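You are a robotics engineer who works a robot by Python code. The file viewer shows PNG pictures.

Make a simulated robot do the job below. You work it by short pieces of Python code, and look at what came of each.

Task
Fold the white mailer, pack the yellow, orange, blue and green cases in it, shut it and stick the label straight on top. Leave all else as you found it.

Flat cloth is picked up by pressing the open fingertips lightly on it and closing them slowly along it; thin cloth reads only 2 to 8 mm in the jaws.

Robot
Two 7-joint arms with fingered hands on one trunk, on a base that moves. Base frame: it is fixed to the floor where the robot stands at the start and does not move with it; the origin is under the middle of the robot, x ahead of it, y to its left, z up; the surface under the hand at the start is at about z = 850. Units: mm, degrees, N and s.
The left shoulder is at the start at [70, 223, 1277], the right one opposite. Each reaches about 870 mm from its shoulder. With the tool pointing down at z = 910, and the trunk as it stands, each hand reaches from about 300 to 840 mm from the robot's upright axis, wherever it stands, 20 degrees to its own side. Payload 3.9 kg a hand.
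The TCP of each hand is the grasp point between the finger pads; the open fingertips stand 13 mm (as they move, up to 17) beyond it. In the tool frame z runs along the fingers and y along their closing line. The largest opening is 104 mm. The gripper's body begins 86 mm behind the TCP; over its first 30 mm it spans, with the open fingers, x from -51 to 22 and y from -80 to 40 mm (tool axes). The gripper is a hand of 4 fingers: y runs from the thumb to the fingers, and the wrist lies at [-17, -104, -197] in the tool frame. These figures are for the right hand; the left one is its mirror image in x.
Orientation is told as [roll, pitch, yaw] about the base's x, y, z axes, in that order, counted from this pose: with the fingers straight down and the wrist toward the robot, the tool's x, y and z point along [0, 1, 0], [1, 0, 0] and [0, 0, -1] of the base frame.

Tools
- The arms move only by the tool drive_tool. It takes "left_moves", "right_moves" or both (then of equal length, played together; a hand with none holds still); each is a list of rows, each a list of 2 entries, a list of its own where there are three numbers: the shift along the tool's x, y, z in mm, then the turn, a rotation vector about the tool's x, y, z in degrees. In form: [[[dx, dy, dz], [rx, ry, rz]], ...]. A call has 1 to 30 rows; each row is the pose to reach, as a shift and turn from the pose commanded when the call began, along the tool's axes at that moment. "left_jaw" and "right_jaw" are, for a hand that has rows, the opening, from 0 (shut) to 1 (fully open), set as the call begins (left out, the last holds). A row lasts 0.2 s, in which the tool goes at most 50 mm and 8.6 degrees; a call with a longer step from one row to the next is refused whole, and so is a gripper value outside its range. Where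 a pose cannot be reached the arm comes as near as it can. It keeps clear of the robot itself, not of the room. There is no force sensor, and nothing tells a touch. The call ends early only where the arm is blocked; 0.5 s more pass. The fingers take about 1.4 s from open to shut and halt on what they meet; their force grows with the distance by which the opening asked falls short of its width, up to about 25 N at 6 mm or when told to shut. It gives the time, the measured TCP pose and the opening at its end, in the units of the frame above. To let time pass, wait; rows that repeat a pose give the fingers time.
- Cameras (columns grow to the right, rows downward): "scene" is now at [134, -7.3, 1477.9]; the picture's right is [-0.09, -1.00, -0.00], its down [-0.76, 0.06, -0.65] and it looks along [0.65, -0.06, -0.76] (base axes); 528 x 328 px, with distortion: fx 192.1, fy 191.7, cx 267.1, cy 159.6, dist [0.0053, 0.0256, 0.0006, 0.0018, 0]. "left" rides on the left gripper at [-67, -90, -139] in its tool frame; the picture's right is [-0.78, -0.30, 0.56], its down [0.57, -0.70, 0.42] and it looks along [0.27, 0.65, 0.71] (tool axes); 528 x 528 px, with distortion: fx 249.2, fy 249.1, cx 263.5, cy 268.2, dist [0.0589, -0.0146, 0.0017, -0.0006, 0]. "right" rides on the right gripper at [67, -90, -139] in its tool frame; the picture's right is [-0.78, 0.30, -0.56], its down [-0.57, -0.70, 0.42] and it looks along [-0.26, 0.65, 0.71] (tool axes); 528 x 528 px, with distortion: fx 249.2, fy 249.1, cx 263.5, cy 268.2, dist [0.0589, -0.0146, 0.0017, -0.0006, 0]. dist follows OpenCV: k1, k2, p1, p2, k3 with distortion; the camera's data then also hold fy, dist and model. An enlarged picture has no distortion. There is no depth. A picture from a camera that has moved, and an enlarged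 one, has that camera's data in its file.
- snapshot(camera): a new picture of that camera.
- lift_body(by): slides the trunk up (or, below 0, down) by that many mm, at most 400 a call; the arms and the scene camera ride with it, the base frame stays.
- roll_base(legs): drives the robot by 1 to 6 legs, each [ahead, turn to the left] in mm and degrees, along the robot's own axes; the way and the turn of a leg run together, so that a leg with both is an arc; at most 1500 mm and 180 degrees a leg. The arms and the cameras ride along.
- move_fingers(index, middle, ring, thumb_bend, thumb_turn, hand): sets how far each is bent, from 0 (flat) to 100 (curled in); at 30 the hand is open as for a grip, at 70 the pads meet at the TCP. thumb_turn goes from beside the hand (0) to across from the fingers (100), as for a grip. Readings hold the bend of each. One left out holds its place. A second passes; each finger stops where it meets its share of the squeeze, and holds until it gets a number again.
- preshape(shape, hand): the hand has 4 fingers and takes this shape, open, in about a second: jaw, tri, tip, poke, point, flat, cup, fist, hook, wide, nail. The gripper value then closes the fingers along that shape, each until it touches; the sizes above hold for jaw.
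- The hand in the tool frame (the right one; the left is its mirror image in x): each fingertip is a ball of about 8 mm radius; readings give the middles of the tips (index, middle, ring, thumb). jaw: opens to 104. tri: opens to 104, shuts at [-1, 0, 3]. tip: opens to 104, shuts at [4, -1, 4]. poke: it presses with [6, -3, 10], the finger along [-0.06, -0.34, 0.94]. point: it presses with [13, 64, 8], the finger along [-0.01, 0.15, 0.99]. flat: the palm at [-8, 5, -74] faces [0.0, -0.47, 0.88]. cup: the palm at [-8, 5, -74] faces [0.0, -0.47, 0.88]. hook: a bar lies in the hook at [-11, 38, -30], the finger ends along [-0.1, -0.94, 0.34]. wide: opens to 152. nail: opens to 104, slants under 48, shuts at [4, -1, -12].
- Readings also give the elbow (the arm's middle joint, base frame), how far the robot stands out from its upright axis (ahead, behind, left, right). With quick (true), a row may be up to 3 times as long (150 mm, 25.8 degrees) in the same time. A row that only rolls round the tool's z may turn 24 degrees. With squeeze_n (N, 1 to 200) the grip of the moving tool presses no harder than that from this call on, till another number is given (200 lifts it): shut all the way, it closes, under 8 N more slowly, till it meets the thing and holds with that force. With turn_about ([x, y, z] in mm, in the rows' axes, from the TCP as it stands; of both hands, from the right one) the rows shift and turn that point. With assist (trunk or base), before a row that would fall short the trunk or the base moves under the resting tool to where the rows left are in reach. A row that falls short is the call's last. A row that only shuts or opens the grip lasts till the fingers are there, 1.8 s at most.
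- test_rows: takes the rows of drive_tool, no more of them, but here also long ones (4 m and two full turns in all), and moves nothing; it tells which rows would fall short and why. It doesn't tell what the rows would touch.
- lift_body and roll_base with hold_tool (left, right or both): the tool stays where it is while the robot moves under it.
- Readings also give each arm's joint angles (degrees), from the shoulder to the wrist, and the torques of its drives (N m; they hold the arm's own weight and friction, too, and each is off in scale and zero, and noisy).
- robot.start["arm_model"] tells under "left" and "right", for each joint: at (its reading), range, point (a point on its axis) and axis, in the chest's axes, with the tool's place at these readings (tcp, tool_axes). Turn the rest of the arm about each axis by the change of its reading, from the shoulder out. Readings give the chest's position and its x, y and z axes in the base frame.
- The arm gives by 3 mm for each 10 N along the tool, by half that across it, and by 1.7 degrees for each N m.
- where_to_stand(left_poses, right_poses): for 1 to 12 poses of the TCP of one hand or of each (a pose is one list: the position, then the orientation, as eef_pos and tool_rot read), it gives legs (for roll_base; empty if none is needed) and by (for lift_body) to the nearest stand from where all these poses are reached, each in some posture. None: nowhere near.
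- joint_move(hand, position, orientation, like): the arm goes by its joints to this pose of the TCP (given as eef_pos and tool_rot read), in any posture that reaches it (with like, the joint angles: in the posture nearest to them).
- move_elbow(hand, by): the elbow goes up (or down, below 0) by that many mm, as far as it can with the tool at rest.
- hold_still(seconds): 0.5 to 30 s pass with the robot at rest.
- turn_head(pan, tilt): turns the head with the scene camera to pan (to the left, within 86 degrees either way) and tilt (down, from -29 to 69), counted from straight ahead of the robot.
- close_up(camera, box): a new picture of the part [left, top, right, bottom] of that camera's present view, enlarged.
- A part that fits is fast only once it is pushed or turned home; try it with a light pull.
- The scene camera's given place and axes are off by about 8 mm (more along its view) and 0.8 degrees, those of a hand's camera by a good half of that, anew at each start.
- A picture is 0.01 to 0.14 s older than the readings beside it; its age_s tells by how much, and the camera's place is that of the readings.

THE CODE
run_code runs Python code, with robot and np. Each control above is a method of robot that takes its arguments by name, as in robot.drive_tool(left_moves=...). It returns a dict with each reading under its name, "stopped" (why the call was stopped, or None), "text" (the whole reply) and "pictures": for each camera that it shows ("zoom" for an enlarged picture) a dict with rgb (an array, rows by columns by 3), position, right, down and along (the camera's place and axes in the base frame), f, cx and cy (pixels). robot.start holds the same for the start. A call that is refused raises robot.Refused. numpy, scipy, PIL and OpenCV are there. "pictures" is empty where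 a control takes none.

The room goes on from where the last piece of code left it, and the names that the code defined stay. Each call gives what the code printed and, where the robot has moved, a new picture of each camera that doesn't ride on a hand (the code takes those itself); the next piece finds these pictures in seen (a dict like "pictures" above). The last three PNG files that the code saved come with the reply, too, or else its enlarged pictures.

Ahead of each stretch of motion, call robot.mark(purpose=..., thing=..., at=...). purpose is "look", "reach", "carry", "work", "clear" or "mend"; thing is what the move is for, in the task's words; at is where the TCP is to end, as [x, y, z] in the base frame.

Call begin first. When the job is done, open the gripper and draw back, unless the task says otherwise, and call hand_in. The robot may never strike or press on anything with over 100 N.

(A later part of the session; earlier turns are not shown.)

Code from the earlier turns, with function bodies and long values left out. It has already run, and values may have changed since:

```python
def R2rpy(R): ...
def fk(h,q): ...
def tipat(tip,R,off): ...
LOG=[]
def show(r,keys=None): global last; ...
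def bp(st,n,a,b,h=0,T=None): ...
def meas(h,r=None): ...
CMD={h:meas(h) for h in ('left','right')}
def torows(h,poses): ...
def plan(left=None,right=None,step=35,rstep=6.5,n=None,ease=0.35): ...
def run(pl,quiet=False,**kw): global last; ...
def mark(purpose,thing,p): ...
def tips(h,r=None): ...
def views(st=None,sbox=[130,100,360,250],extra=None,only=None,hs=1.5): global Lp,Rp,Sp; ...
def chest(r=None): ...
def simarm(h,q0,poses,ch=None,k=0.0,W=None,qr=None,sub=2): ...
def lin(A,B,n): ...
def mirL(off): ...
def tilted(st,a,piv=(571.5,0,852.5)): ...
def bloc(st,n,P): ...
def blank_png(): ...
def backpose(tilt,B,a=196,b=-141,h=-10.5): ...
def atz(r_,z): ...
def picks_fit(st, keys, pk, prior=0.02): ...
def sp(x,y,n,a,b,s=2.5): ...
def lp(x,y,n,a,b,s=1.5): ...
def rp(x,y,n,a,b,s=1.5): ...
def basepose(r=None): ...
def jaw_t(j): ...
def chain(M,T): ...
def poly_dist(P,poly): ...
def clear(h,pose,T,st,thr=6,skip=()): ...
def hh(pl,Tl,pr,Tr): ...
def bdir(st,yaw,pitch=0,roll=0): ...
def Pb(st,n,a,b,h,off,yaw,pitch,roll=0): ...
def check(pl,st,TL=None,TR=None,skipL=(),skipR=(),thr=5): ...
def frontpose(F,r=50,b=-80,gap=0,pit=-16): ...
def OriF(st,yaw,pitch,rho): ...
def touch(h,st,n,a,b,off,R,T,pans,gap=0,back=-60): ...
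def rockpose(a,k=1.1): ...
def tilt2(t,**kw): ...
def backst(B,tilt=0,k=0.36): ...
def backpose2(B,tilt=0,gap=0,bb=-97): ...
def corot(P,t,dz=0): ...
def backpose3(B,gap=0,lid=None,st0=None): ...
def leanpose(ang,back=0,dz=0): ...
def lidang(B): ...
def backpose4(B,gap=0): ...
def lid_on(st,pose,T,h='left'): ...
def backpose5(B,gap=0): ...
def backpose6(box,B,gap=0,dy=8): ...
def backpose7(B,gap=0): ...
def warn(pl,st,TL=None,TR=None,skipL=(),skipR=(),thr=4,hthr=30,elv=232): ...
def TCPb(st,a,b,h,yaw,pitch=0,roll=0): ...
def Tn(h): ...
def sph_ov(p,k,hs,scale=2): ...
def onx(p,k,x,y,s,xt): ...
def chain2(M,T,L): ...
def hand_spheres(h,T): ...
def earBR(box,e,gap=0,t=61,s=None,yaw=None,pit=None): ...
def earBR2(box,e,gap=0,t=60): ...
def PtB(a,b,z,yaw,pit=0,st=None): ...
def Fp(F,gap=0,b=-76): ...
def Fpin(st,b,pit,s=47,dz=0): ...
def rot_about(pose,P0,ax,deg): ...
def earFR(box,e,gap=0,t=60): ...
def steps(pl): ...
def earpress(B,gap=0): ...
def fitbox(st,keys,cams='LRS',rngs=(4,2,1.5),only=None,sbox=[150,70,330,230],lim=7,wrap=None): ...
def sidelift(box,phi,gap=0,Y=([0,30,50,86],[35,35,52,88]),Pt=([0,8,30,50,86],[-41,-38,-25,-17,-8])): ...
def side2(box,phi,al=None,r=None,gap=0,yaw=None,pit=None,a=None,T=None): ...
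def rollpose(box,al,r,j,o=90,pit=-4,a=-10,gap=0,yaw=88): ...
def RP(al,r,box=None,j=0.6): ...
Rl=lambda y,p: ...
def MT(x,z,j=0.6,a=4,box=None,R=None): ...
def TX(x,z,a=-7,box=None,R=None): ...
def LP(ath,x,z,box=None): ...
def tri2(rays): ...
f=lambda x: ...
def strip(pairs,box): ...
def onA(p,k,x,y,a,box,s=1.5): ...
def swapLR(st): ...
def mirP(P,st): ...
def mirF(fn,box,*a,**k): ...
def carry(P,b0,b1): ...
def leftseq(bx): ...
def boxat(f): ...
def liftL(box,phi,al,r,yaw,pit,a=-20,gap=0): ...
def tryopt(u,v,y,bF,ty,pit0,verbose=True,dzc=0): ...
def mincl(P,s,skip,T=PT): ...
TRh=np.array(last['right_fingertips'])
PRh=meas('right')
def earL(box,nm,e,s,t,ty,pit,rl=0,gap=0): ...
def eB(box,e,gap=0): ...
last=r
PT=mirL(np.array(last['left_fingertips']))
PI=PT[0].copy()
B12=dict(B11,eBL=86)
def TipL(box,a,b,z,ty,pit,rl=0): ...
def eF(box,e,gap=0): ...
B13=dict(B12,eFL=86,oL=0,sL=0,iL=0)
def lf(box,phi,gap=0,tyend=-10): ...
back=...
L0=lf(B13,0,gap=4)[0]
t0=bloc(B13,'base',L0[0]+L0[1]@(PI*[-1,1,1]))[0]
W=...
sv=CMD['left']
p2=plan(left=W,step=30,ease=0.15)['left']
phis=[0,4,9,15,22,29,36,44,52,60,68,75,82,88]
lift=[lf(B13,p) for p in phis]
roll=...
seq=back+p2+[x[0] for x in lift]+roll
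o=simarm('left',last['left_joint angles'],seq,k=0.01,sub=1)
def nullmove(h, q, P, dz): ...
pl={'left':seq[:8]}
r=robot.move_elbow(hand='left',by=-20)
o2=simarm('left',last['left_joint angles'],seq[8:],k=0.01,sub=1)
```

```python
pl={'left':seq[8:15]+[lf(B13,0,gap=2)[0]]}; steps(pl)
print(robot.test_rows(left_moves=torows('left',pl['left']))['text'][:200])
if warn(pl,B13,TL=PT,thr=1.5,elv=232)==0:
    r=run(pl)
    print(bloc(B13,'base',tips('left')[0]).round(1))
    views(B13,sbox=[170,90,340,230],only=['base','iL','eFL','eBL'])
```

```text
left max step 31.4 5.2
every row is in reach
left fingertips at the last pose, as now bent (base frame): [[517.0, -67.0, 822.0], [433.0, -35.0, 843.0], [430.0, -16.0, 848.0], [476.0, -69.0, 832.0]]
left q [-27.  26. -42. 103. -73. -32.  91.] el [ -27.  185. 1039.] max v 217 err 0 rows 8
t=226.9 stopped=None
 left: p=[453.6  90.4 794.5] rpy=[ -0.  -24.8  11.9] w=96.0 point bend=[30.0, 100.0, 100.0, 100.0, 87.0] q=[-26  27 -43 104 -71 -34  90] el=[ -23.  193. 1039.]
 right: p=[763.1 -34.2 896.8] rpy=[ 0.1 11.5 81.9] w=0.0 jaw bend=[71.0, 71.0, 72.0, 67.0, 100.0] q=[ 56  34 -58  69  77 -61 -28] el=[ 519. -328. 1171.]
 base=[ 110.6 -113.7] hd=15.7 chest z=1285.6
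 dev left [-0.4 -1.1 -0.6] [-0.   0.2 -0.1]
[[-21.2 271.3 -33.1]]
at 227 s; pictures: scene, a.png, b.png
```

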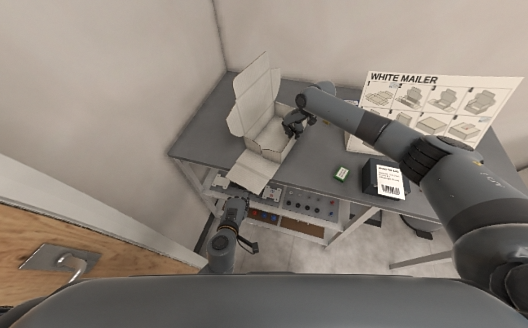

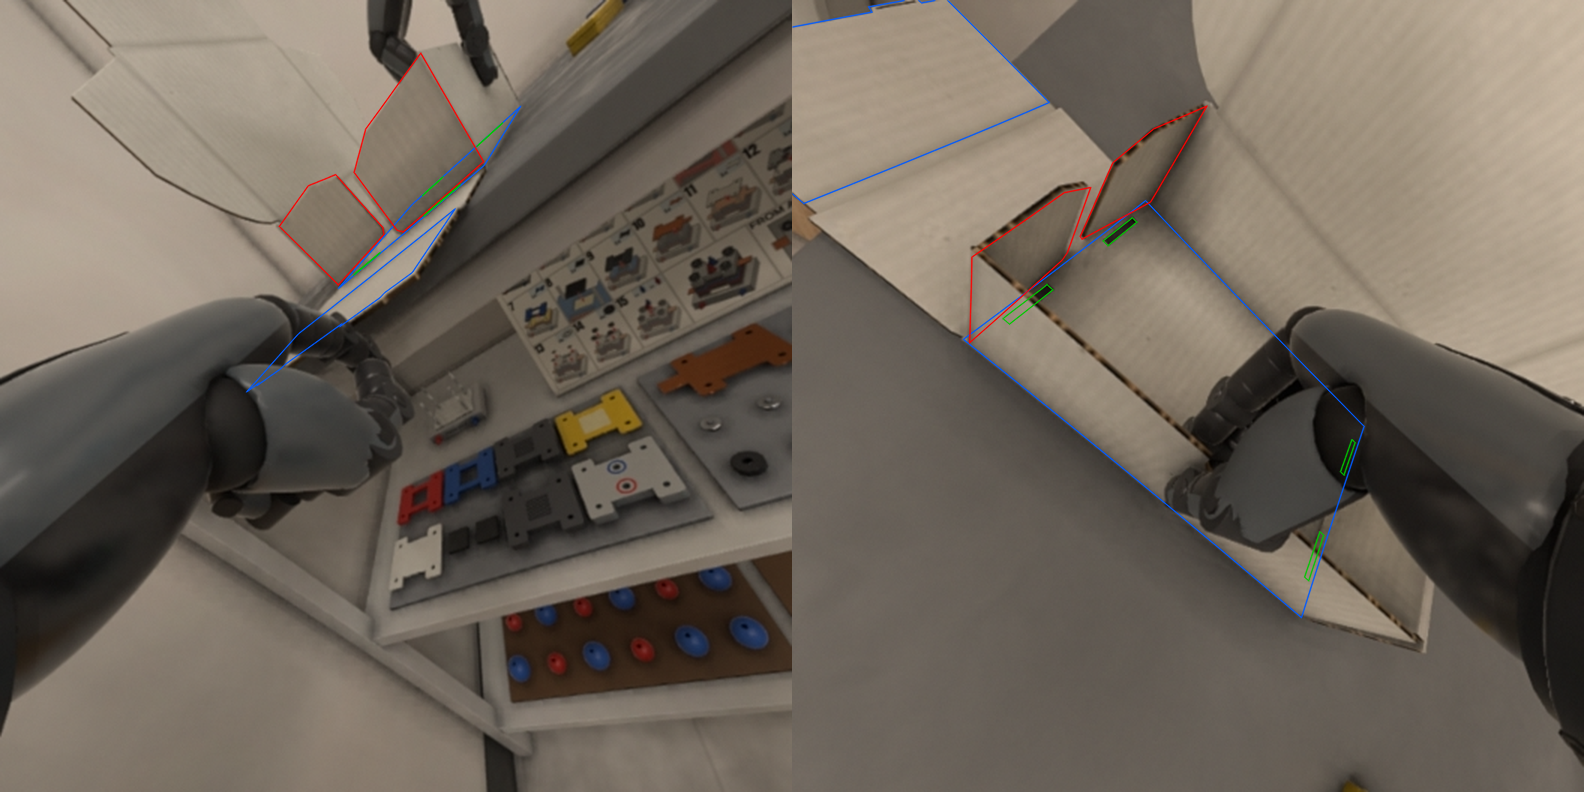

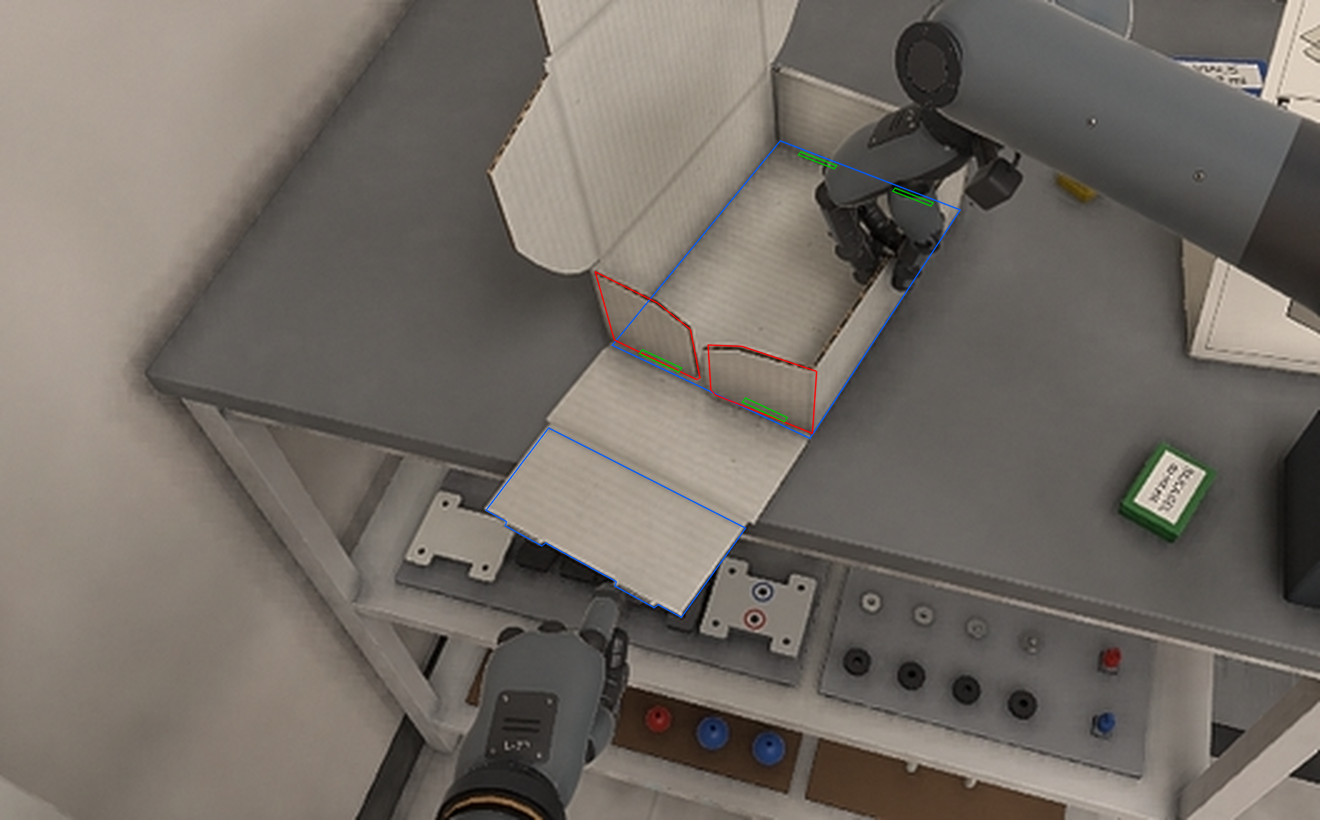

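```python
phis=[4,9,15,22,29,36,44]
lift=[lf(B13,p,gap=-1.5,tyend=-5) for p in phis]
pl={'left':[x[0] for x in lift]}; steps(pl)
if warn(pl,None,TL=PT,thr=5,elv=232)==0:
    mark('work','left side wall of the mailer',lf(B13,88,tyend=-5)[0][0])
    r=run(pl)
    st=fitbox(lift[-1][2],['u','v','yaw','oL','sL','iL'],only=['base','F','B','lid','dL','oL','iL'],sbox=[170,60,340,210],rngs=(8,4,2),lim=10)
    views(st,sbox=[170,90,340,230],only=['base','iL','oL'])
```

```text
left max step 24.9 3.2
left q [-13.  23. -46. 125. -32. -59.  49.] el [  44.  196. 1014.] max v 196 err 0 rows 7
t=228.8 stopped=None
 left: p=[517.1  75.6 927.8] rpy=[  0.  -18.3  10. ] w=0.0 point bend=[29.0, 100.0, 100.0, 100.0, 87.0] q=[-12  24 -47 125 -32 -60  51] el=[  49.  207. 1015.]
 right: p=[762.8 -34.7 896.8] rpy=[ 0.1 11.5 81.8] w=0.0 jaw bend=[71.0, 71.0, 72.0, 67.0, 100.0] q=[ 56  34 -58  69  77 -61 -28] el=[ 519. -328. 1171.]
 base=[ 110.6 -113.7] hd=15.7 chest z=1285.4
 dev left [ 0.6 -0.5 -0.2] [-0.  0.  0.]
{'u': 782.4, 'v': 40.2, 'yaw': 75.5, 'oL': 49.7, 'sL': 8.0, 'iL': 7.4} [4, 34, 40] 0.13
at 229 s; pictures: scene, a.png, b.png
```

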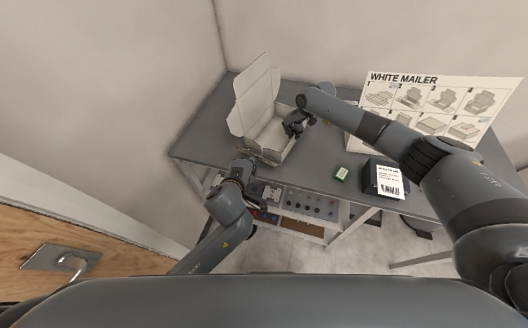

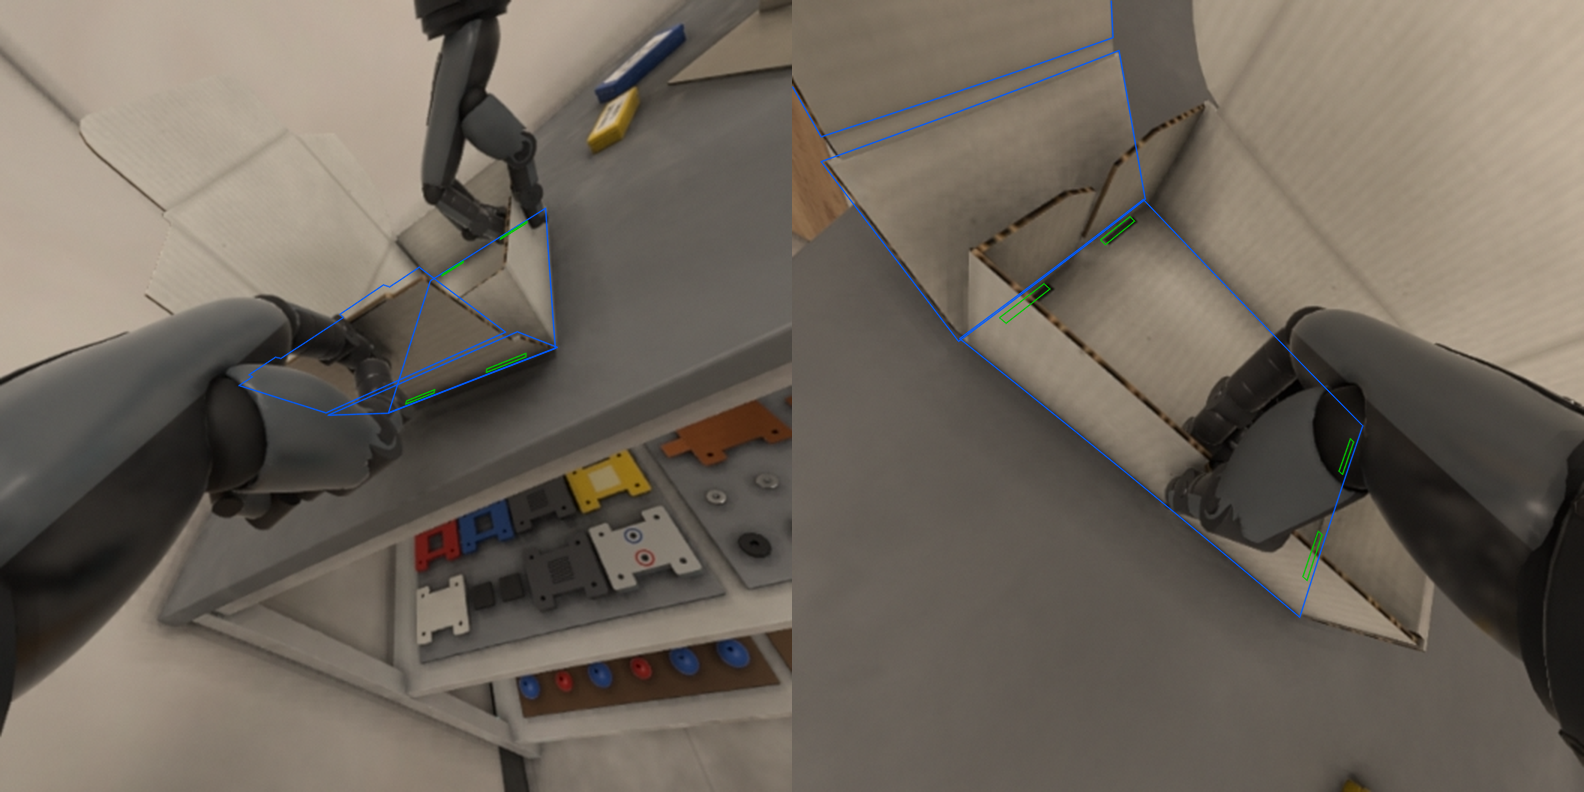

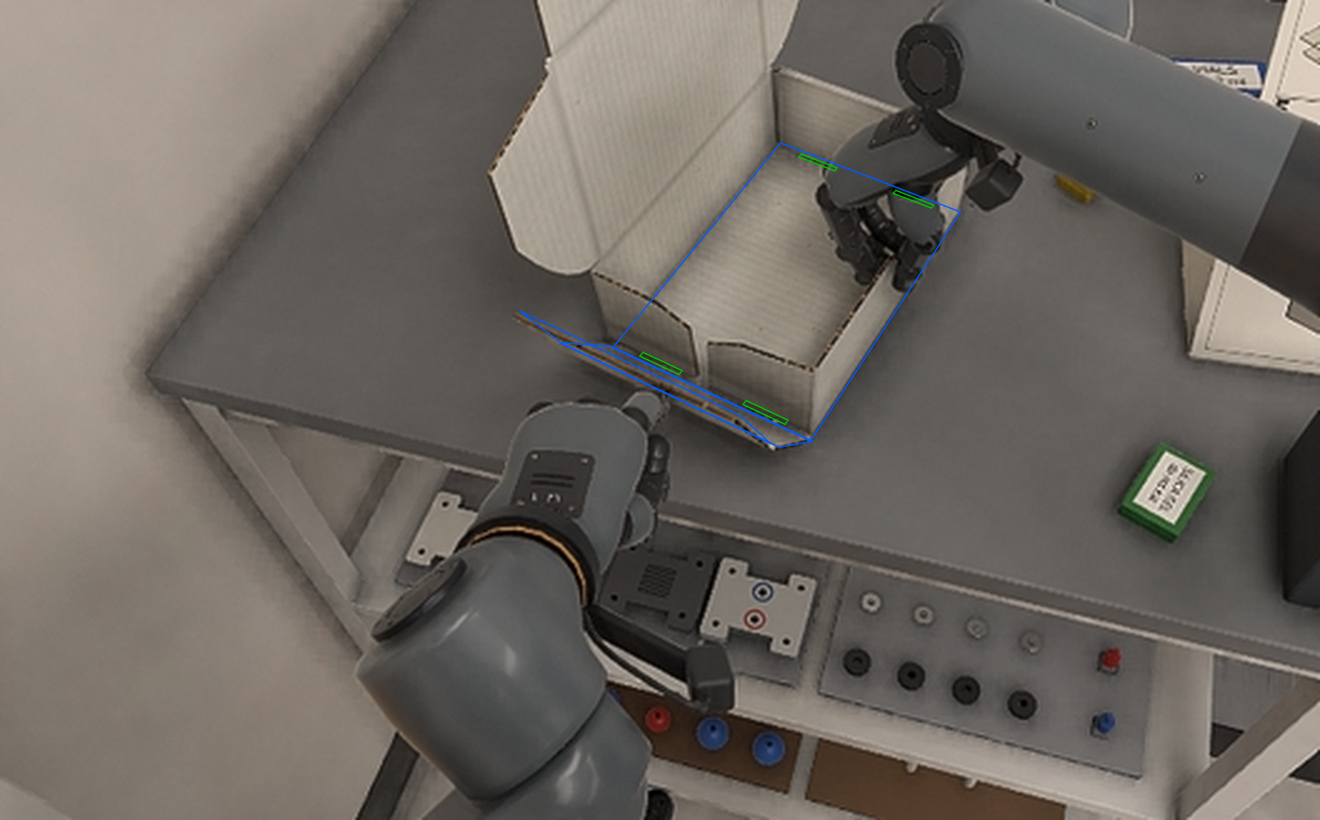

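```python
B14=dict(B13,u=783.6,v=40.8)
phis=[52,60,68,75,82,87,90]
lift=[lf(B14,p,gap=-1.5,tyend=0) for p in phis]
pl={'left':[x[0] for x in lift]}; steps(pl)
print([mincl(P,s_,('iL','sL','oL'),PT)[1] for P,w,s_ in lift])
if warn(pl,None,TL=PT,thr=5,elv=234)==0:
    r=run(pl)
    st=fitbox(lift[-1][2],['u','v','yaw','oL','sL','iL'],only=['base','F','B','lid','dL','oL','iL'],sbox=[170,60,340,210],rngs=(6,3,1.5),lim=10)
    views(st,sbox=[170,90,340,230],only=['base','iL','oL'])
```

```text
left max step 17.0 2.8
['', '', '', '', '', '', '']
left q [ 11.  20. -41. 117.  -2. -73.  35.] el [ 170.  215. 1016.] max v 216 err 0 rows 7
t=230.8 stopped=None
 left: p=[600.6  65.6 954.8] rpy=[-0.1 -8.1  0.2] w=96.3 point bend=[32.0, 100.0, 100.0, 100.0, 87.0] q=[ 10  19 -41 117  -3 -73  35] el=[ 170.  211. 1014.]
 right: p=[762.7 -34.6 896.8] rpy=[ 0.1 11.5 81.8] w=0.0 jaw bend=[71.0, 71.0, 72.0, 67.0, 100.0] q=[ 56  34 -58  69  77 -61 -28] el=[ 519. -328. 1171.]
 base=[ 110.6 -113.7] hd=15.7 chest z=1285.4
 dev left [1.6 1.  1.8] [-0.1 -0.1  0.2]
{'u': 783.3, 'v': 40.6, 'yaw': 75.2, 'oL': 93.3, 'sL': 4.8, 'iL': 7.0} [12, 28, 41] 0.2
at 231 s; pictures: scene, a.png, b.png
```

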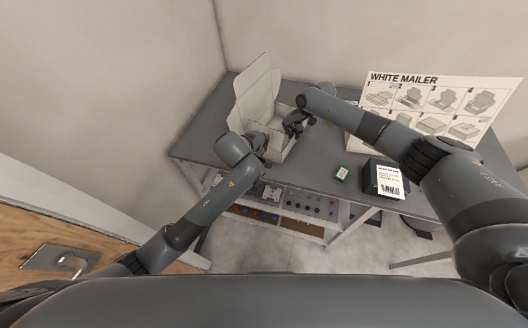

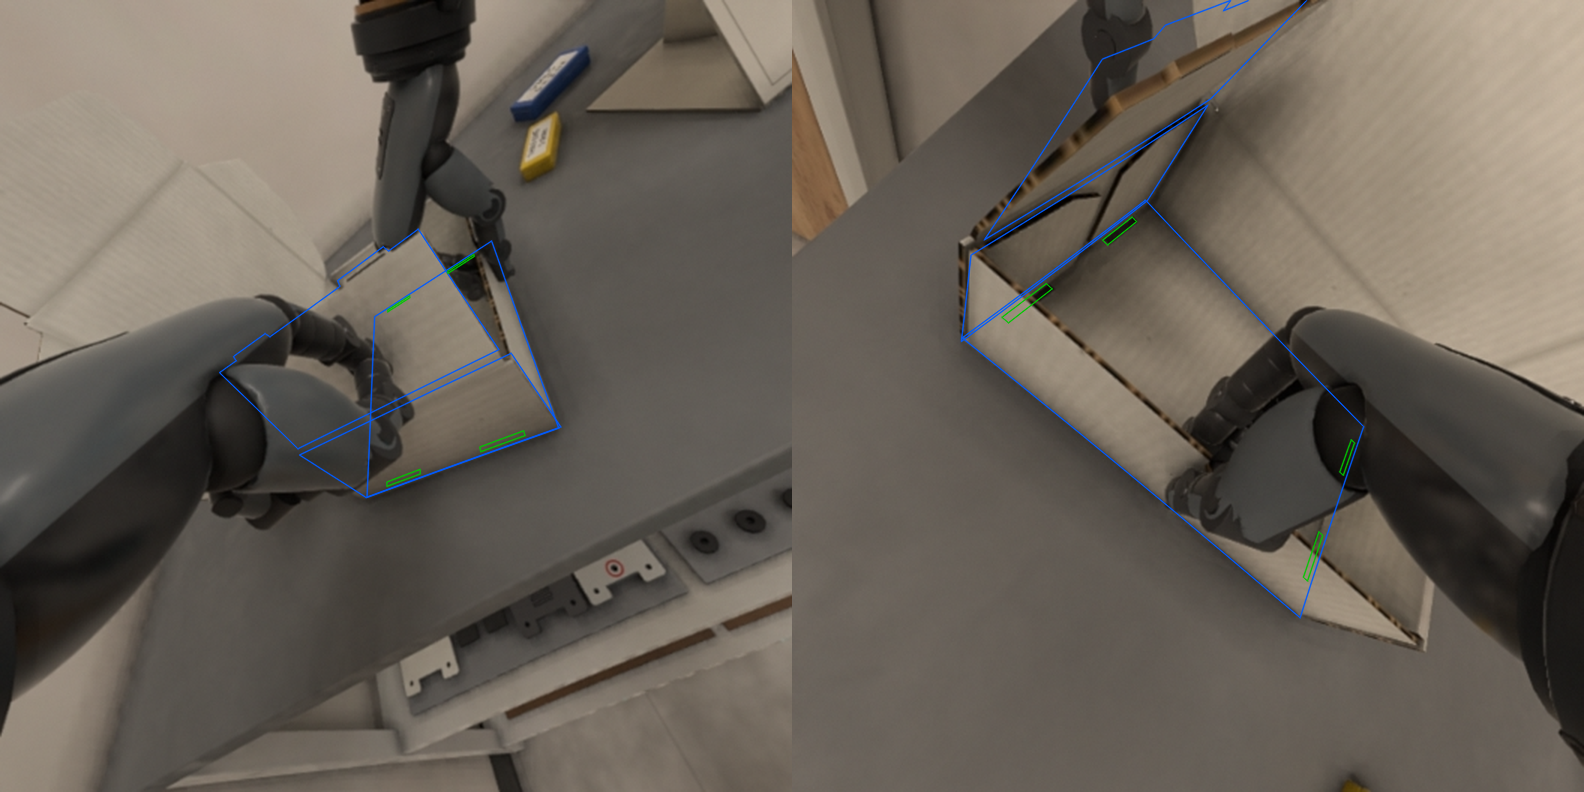

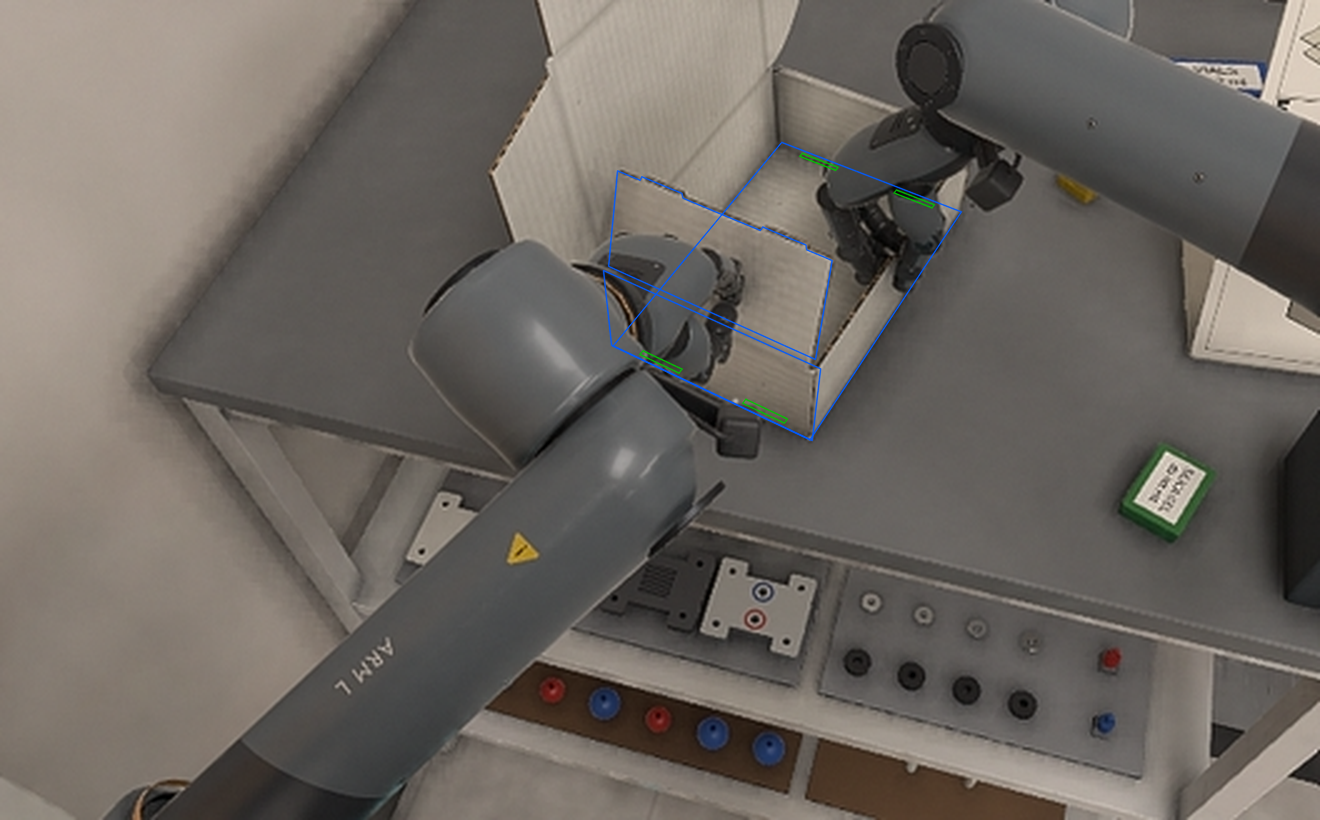

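```python
B15=dict(B14,u=783.5,v=40.8,yaw=75.3,eFL=90,eBL=90,oL=90)
JJ=0.5; J5=jaw_t(JJ)
def RL_(al,r,j,a,yaw,pit): return mirF(rollpose,B15,al,r,j,o=90,pit=pit,a=a,gap=-1.5,yaw=yaw)
RLo=bdir(B15,-87,-4)
def MTL(x,z,j=JJ,a=10): return (tipat(bp(B15,'base',a,123.3-x,z),RLo,jaw_t(j)[1]*[-1,1,1]),RLo)
print('mid tip after switch',(bloc(B15,'base',meas('left')[0]+meas('left')[1]@(jaw_t(1)[1]*[-1,1,1]))*[1,-1,1]+[0,123.3,0]).round(1))
spec=[(19,26,.9,4,76,-8),(23,27,.76,5,77,-7),(27,29,.62,6,78,-6),(33,31,JJ,7,79,-5),(44,35,JJ,8,81,-4),(56,39,JJ,9,83,-4),(68,42,JJ,10,85,-4),(79,43,JJ,10,86,-4),(90,45,JJ,10,87,-4)]
rs=[RL_(*s) for s in spec]
W=[x[0] for x in rs]+[MTL(52,80),MTL(54,72),MTL(54,64),MTL(52,56),MTL(48,49),MTL(43,43)]
Ts=[jaw_t(s[2]) for s in spec]+[J5]*6
sts=[x[2] for x in rs]+[dict(B15,sL=a/2,iL=a/2) for a in (96,104,112,121,129,137)]
for P,T,s in zip(W,Ts,sts): print(P[0].round(),(bloc(B15,'base',P[0]+(T*[-1,1,1])@P[1].T)[[1,3]]*[1,-1,1]+[0,123.3,0]).round().tolist(),mincl(P,s,('iL',),T)[1],hh(P,T,PRh,TRh))
pl={'left':W}; steps(pl)
o=simarm('left',last['left_joint angles'],W,k=0.01,sub=1); print([x[1].round().astype(int).tolist() for x in o])
```

```text
mid tip after switch [[  3.6  -3.1 102.8]]
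[607.  66. 961.] [[4.0, -1.0, 108.0], [-33.0, -103.0, 96.0]] sL/mid3:20 idx3-palm:84
[618.  67. 964.] [[5.0, 2.0, 109.0], [-27.0, -87.0, 100.0]] sL/mid3:21 idx2-palm:80
[629.  68. 967.] [[6.0, 6.0, 111.0], [-21.0, -70.0, 104.0]] sL/mid3:23 idx2-palm:75
[640.  68. 969.] [[7.0, 11.0, 111.0], [-17.0, -54.0, 107.0]] sL/mid3:25 idx2-palm:69
[650.  68. 969.] [[8.0, 21.0, 111.0], [-13.0, -45.0, 108.0]] sL/mid3:28 idx2-palm:60
[660.  67. 966.] [[9.0, 31.0, 108.0], [-10.0, -35.0, 105.0]]  idx2-palm:50
[669.  67. 959.] [[10.0, 40.0, 101.0], [-7.0, -26.0, 98.0]] oL/th3:27 idx2-palm:43
[674.  66. 952.] [[10.0, 45.0, 94.0], [-6.0, -22.0, 91.0]] oL/th3:19 idx2-palm:38
[678.  66. 943.] [[10.0, 49.0, 85.0], [-4.0, -17.0, 82.0]] oL/th3:11 idx2-palm:33
[680.  65. 938.] [[10.0, 52.0, 80.0], [-4.0, -15.0, 77.0]] oL/th3:6 idx1-palm:30
[682.  65. 930.] [[10.0, 54.0, 72.0], [-4.0, -13.0, 69.0]] oL/th3:4 idx1-palm:28
[682.  65. 922.] [[10.0, 54.0, 64.0], [-4.0, -13.0, 61.0]] oL/th3:4 idx1-palm:29
[680.  65. 913.] [[10.0, 52.0, 56.0], [-4.0, -15.0, 53.0]] oL/th3:6 idx1-palm:33
[677.  66. 906.] [[10.0, 48.0, 49.0], [-4.0, -19.0, 46.0]] oL/th3:10 idx1-palm:38
[672.  67. 900.] [[10.0, 43.0, 43.0], [-4.0, -24.0, 40.0]] oL/th3:15 idx1-palm:44
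left max step 12.0 2.2
[[179, 214, 1018], [192, 215, 1021], [206, 216, 1026], [219, 216, 1030], [231, 217, 1036], [238, 219, 1039], [244, 220, 1042], [246, 220, 1043], [248, 220, 1044], [249, 219, 1044], [248, 217, 1044], [247, 217, 1042], [243, 216, 1041], [238, 217, 1039], [233, 218, 1036]]
at 231 s; pictures: none, as the robot has not moved
```

```python
mark('work','left inner wall of the mailer',W[-1][0])
r=robot.preshape(shape='jaw',hand='left'); LOG.append(r); last=r
print((bloc(B15,'base',tips('left'))*[1,-1,1]+[0,123.3,0]).round(1).tolist())
r=run({'left':W[:9]},left_jaw=JJ); print(last['left_joint torques'])
print((bloc(B15,'base',tips('left'))*[1,-1,1]+[0,123.3,0]).round(1).tolist())
st=fitbox(dict(B15,sL=44,iL=44),['u','v','yaw','oL','sL','iL','B'],only=['base','F','B','lid','dL','oL','iL'],sbox=[170,60,340,210],rngs=(6,3,1.5),lim=10)
views(st,sbox=[190,90,320,190],only=['base','iL','oL'])
```

```text
[[-20.4, -1.8, 102.9], [1.1, -11.4, 101.1], [23.9, -16.3, 104.0], [-38.2, -108.6, 88.7]]
t=234.2 stopped=None
 left: p=[680.6  65.5 943.2] rpy=[  0.1  -4.  -11.9] w=54.0 jaw bend=[48.0, 50.0, 50.0, 51.0, 100.0] q=[ 26  17 -37  99  16 -68  21] el=[ 251.  221. 1042.]
 right: p=[763.2 -34.3 896.7] rpy=[ 0.1 11.5 81.8] w=0.0 jaw bend=[71.0, 71.0, 72.0, 67.0, 100.0] q=[ 56  34 -58  69  77 -61 -28] el=[ 519. -328. 1171.]
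 base=[ 110.7 -113.7] hd=15.7 chest z=1285.4
 dev left [ 2.6 -0.2  0.2] [ 0.1 -0.  -0.2]
[13.06, -0.4, 3.87, 7.4, -0.9, 0.7, 0.09]
[[-10.1, 56.3, 86.0], [10.2, 51.8, 86.1], [30.8, 51.1, 89.9], [-3.4, -15.7, 82.4]]
{'u': 790.5, 'v': 38.8, 'yaw': 75.2, 'oL': 85.8, 'sL': 42.4, 'iL': 46.9, 'B': 84.3} [12, 50, 22] 0.16
at 234 s; pictures: scene, a.png, b.png
```

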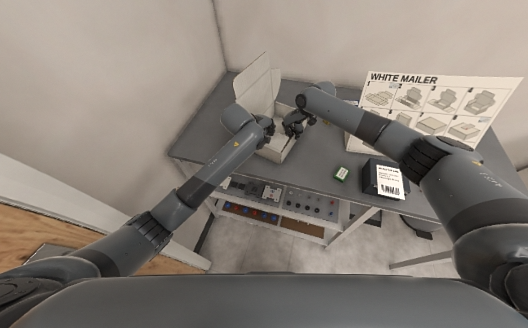

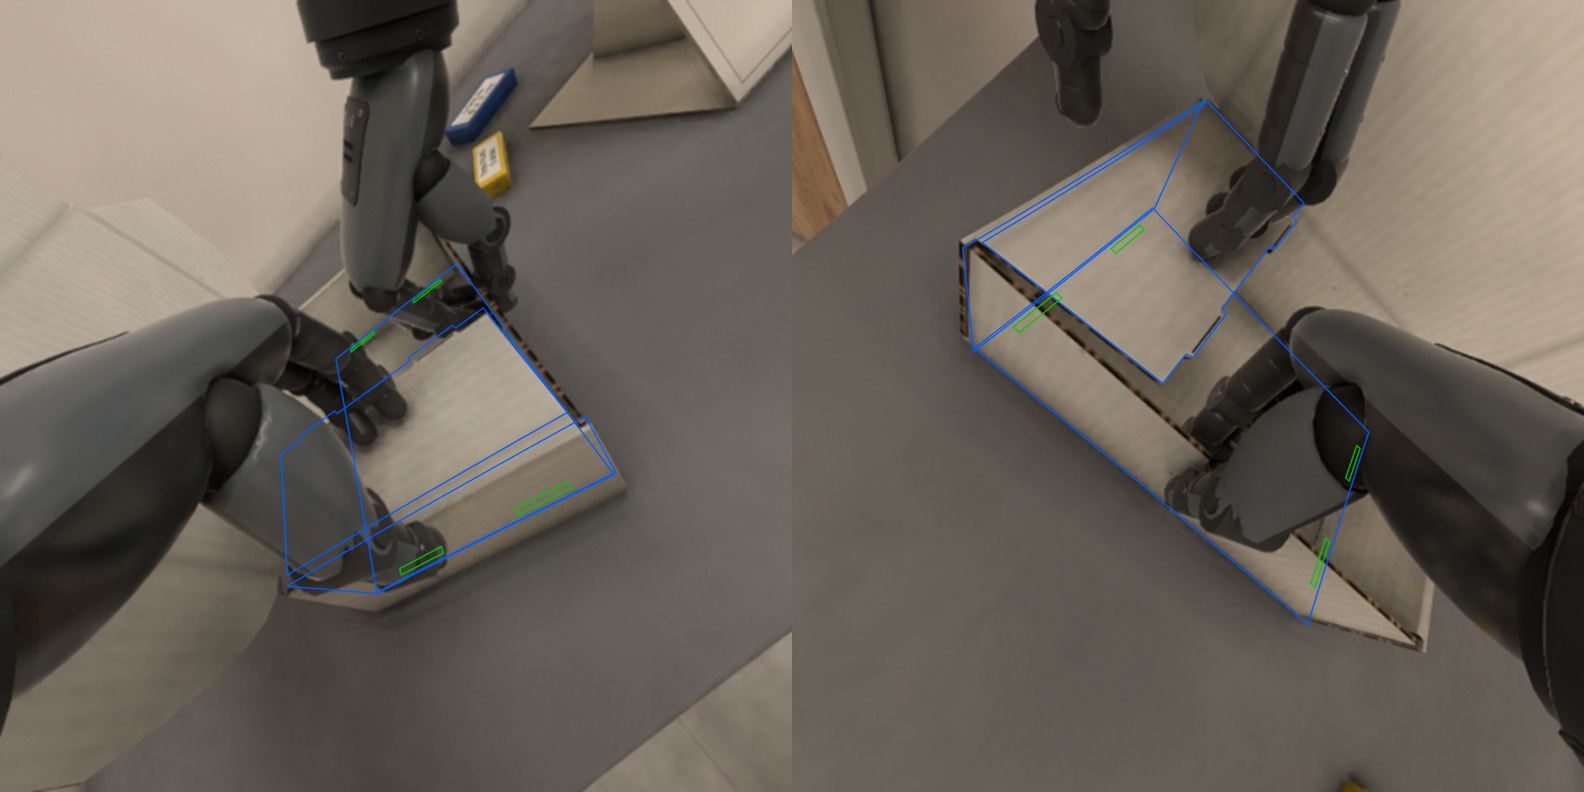

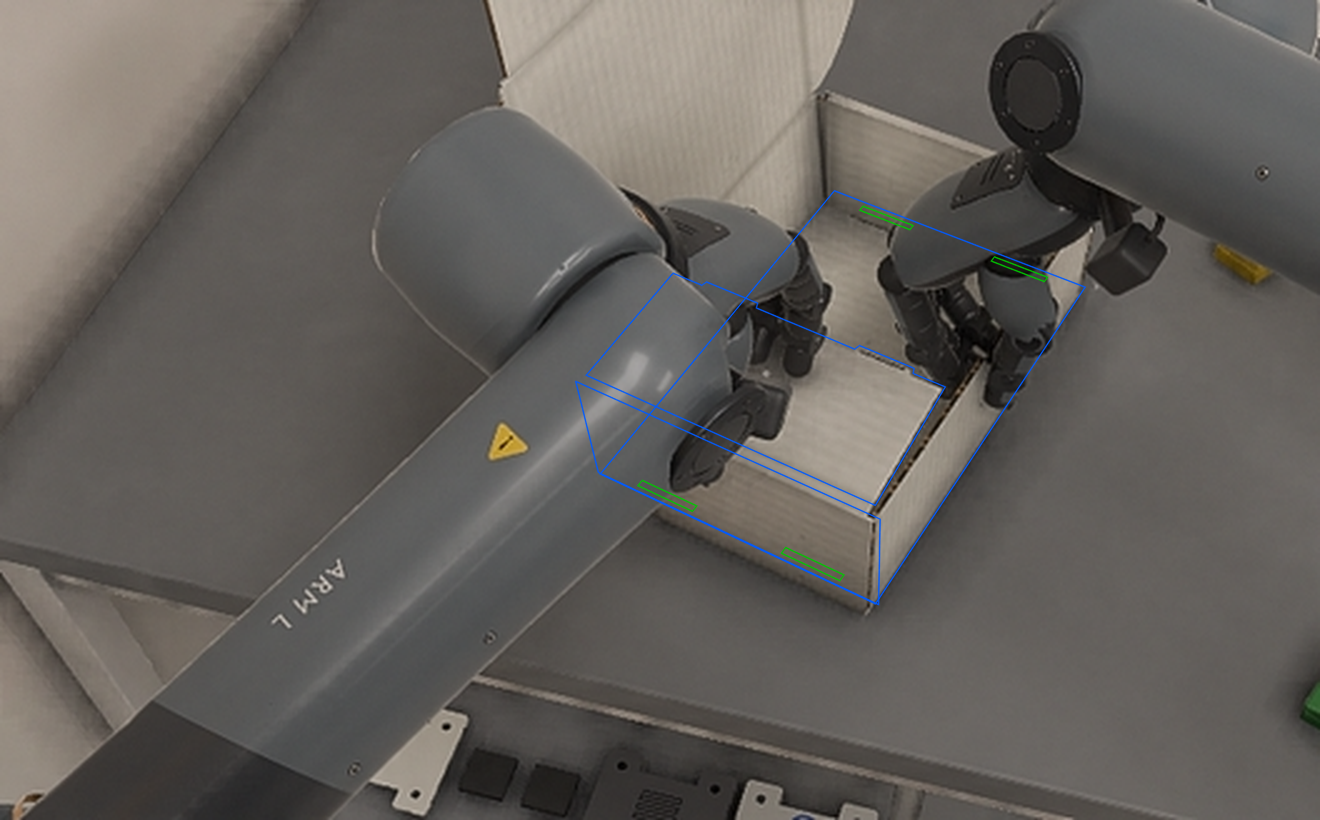

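```python
W2=[MTL(x-2,z) for x,z in [(52,80),(53,72),(53,64),(51,56),(47,49),(42,43)]]
r=run({'left':W2}); print(last['left_joint torques'])
print((bloc(B15,'base',tips('left'))*[1,-1,1]+[0,123.3,0]).round(1).tolist())
views(dict(B15,sL=68,iL=68),sbox=[190,90,320,190],only=['base','iL'])
```

```text
t=236.0 stopped=None
 left: p=[670.6  67.9 900.6] rpy=[  0.1  -4.2 -11.8] w=52.9 jaw bend=[50.0, 49.0, 50.0, 49.0, 100.0] q=[ 22  17 -39  96  14 -62  21] el=[ 233.  215. 1030.]
 right: p=[763.2 -34.3 896.7] rpy=[ 0.1 11.5 81.8] w=0.0 jaw bend=[71.0, 71.0, 72.0, 67.0, 100.0] q=[ 56  34 -58  69  77 -61 -29] el=[ 519. -328. 1171.]
 base=[ 110.7 -113.7] hd=15.7 chest z=1285.4
 dev left [ 1.9 -0.3  0.3] [ 0.1 -0.2 -0.1]
[11.63, -0.34, 3.43, 6.47, -0.56, 0.13, -0.01]
[[-10.4, 43.1, 43.7], [9.6, 43.5, 43.5], [30.7, 40.9, 47.9], [-3.6, -25.8, 40.2]]
at 236 s; pictures: scene, a.png, b.png
```

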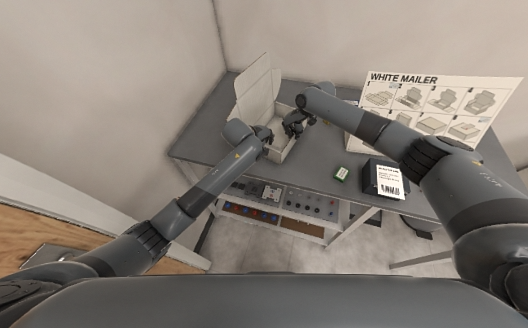

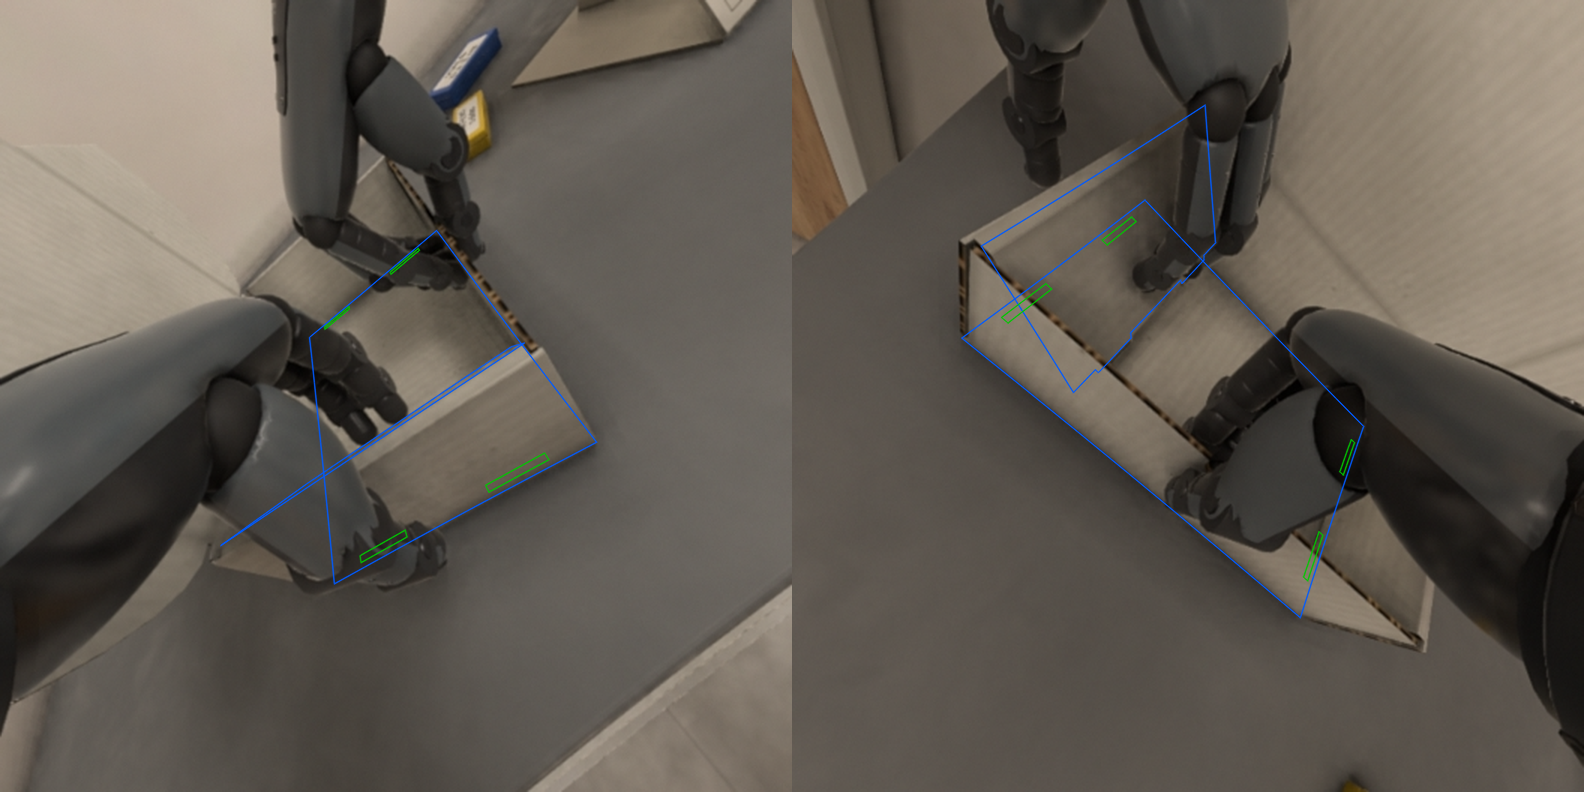

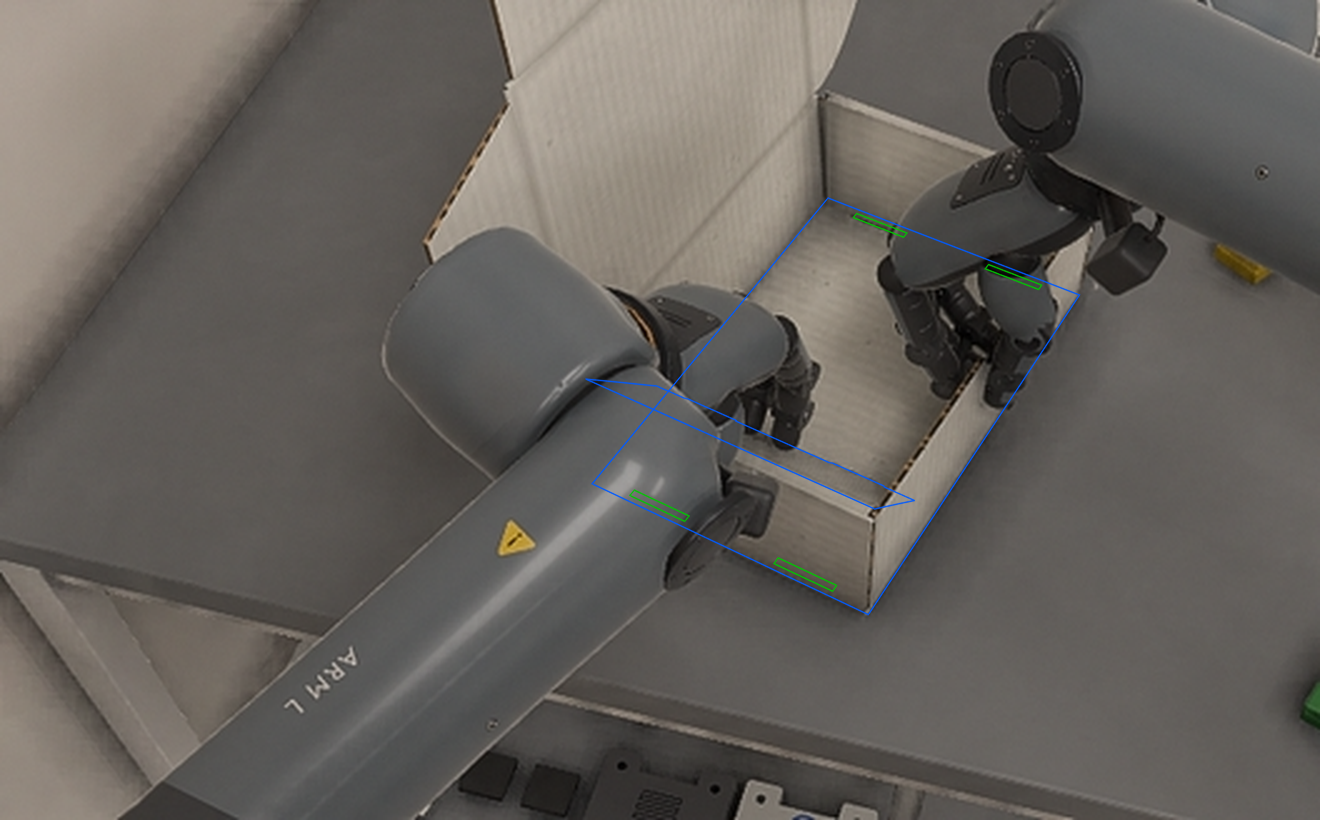

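```python
A=CMD['left']; tcp=bloc(B15,'base',A[0])[0]; print(tcp)
Bq=(bp(B15,'base',tcp[0],123.3-3.5,37),RLo)
mark('work','left inner wall of the mailer',Bq[0])
r=run({'left':lin(A,Bq,6)+[Bq]*4},left_jaw=0.0); print(last['left_joint torques'])
print((bloc(B15,'base',tips('left'))*[1,-1,1]+[0,123.3,0]).round(1).tolist())
views(dict(B15,sL=80,iL=100),sbox=[190,90,320,190],only=['base'])
```

```text
[ -2.60892978 116.4678342   45.08955803]
t=238.4 stopped=None
 left: p=[667.8  69.5 892.5] rpy=[  0.   -4.  -11.7] w=39.8 jaw bend=[50.0, 49.0, 50.0, 63.0, 100.0] q=[ 21  18 -39  96  14 -61  20] el=[ 229.  214. 1033.]
 right: p=[763.2 -34.3 896.7] rpy=[ 0.1 11.5 81.8] w=0.0 jaw bend=[71.0, 71.0, 72.0, 67.0, 100.0] q=[ 56  34 -58  69  77 -61 -29] el=[ 519. -328. 1171.]
 base=[ 110.7 -113.7] hd=15.7 chest z=1285.4
 dev left [2.4 0.4 0.4] [-0. -0. -0.]
[11.28, 0.36, 3.62, 6.51, -0.59, 0.05, 0.06]
[[-9.6, 40.1, 35.6], [11.0, 39.4, 35.6], [31.5, 37.8, 39.8], [-3.4, -12.0, 32.9]]
at 239 s; pictures: scene, a.png, b.png
```

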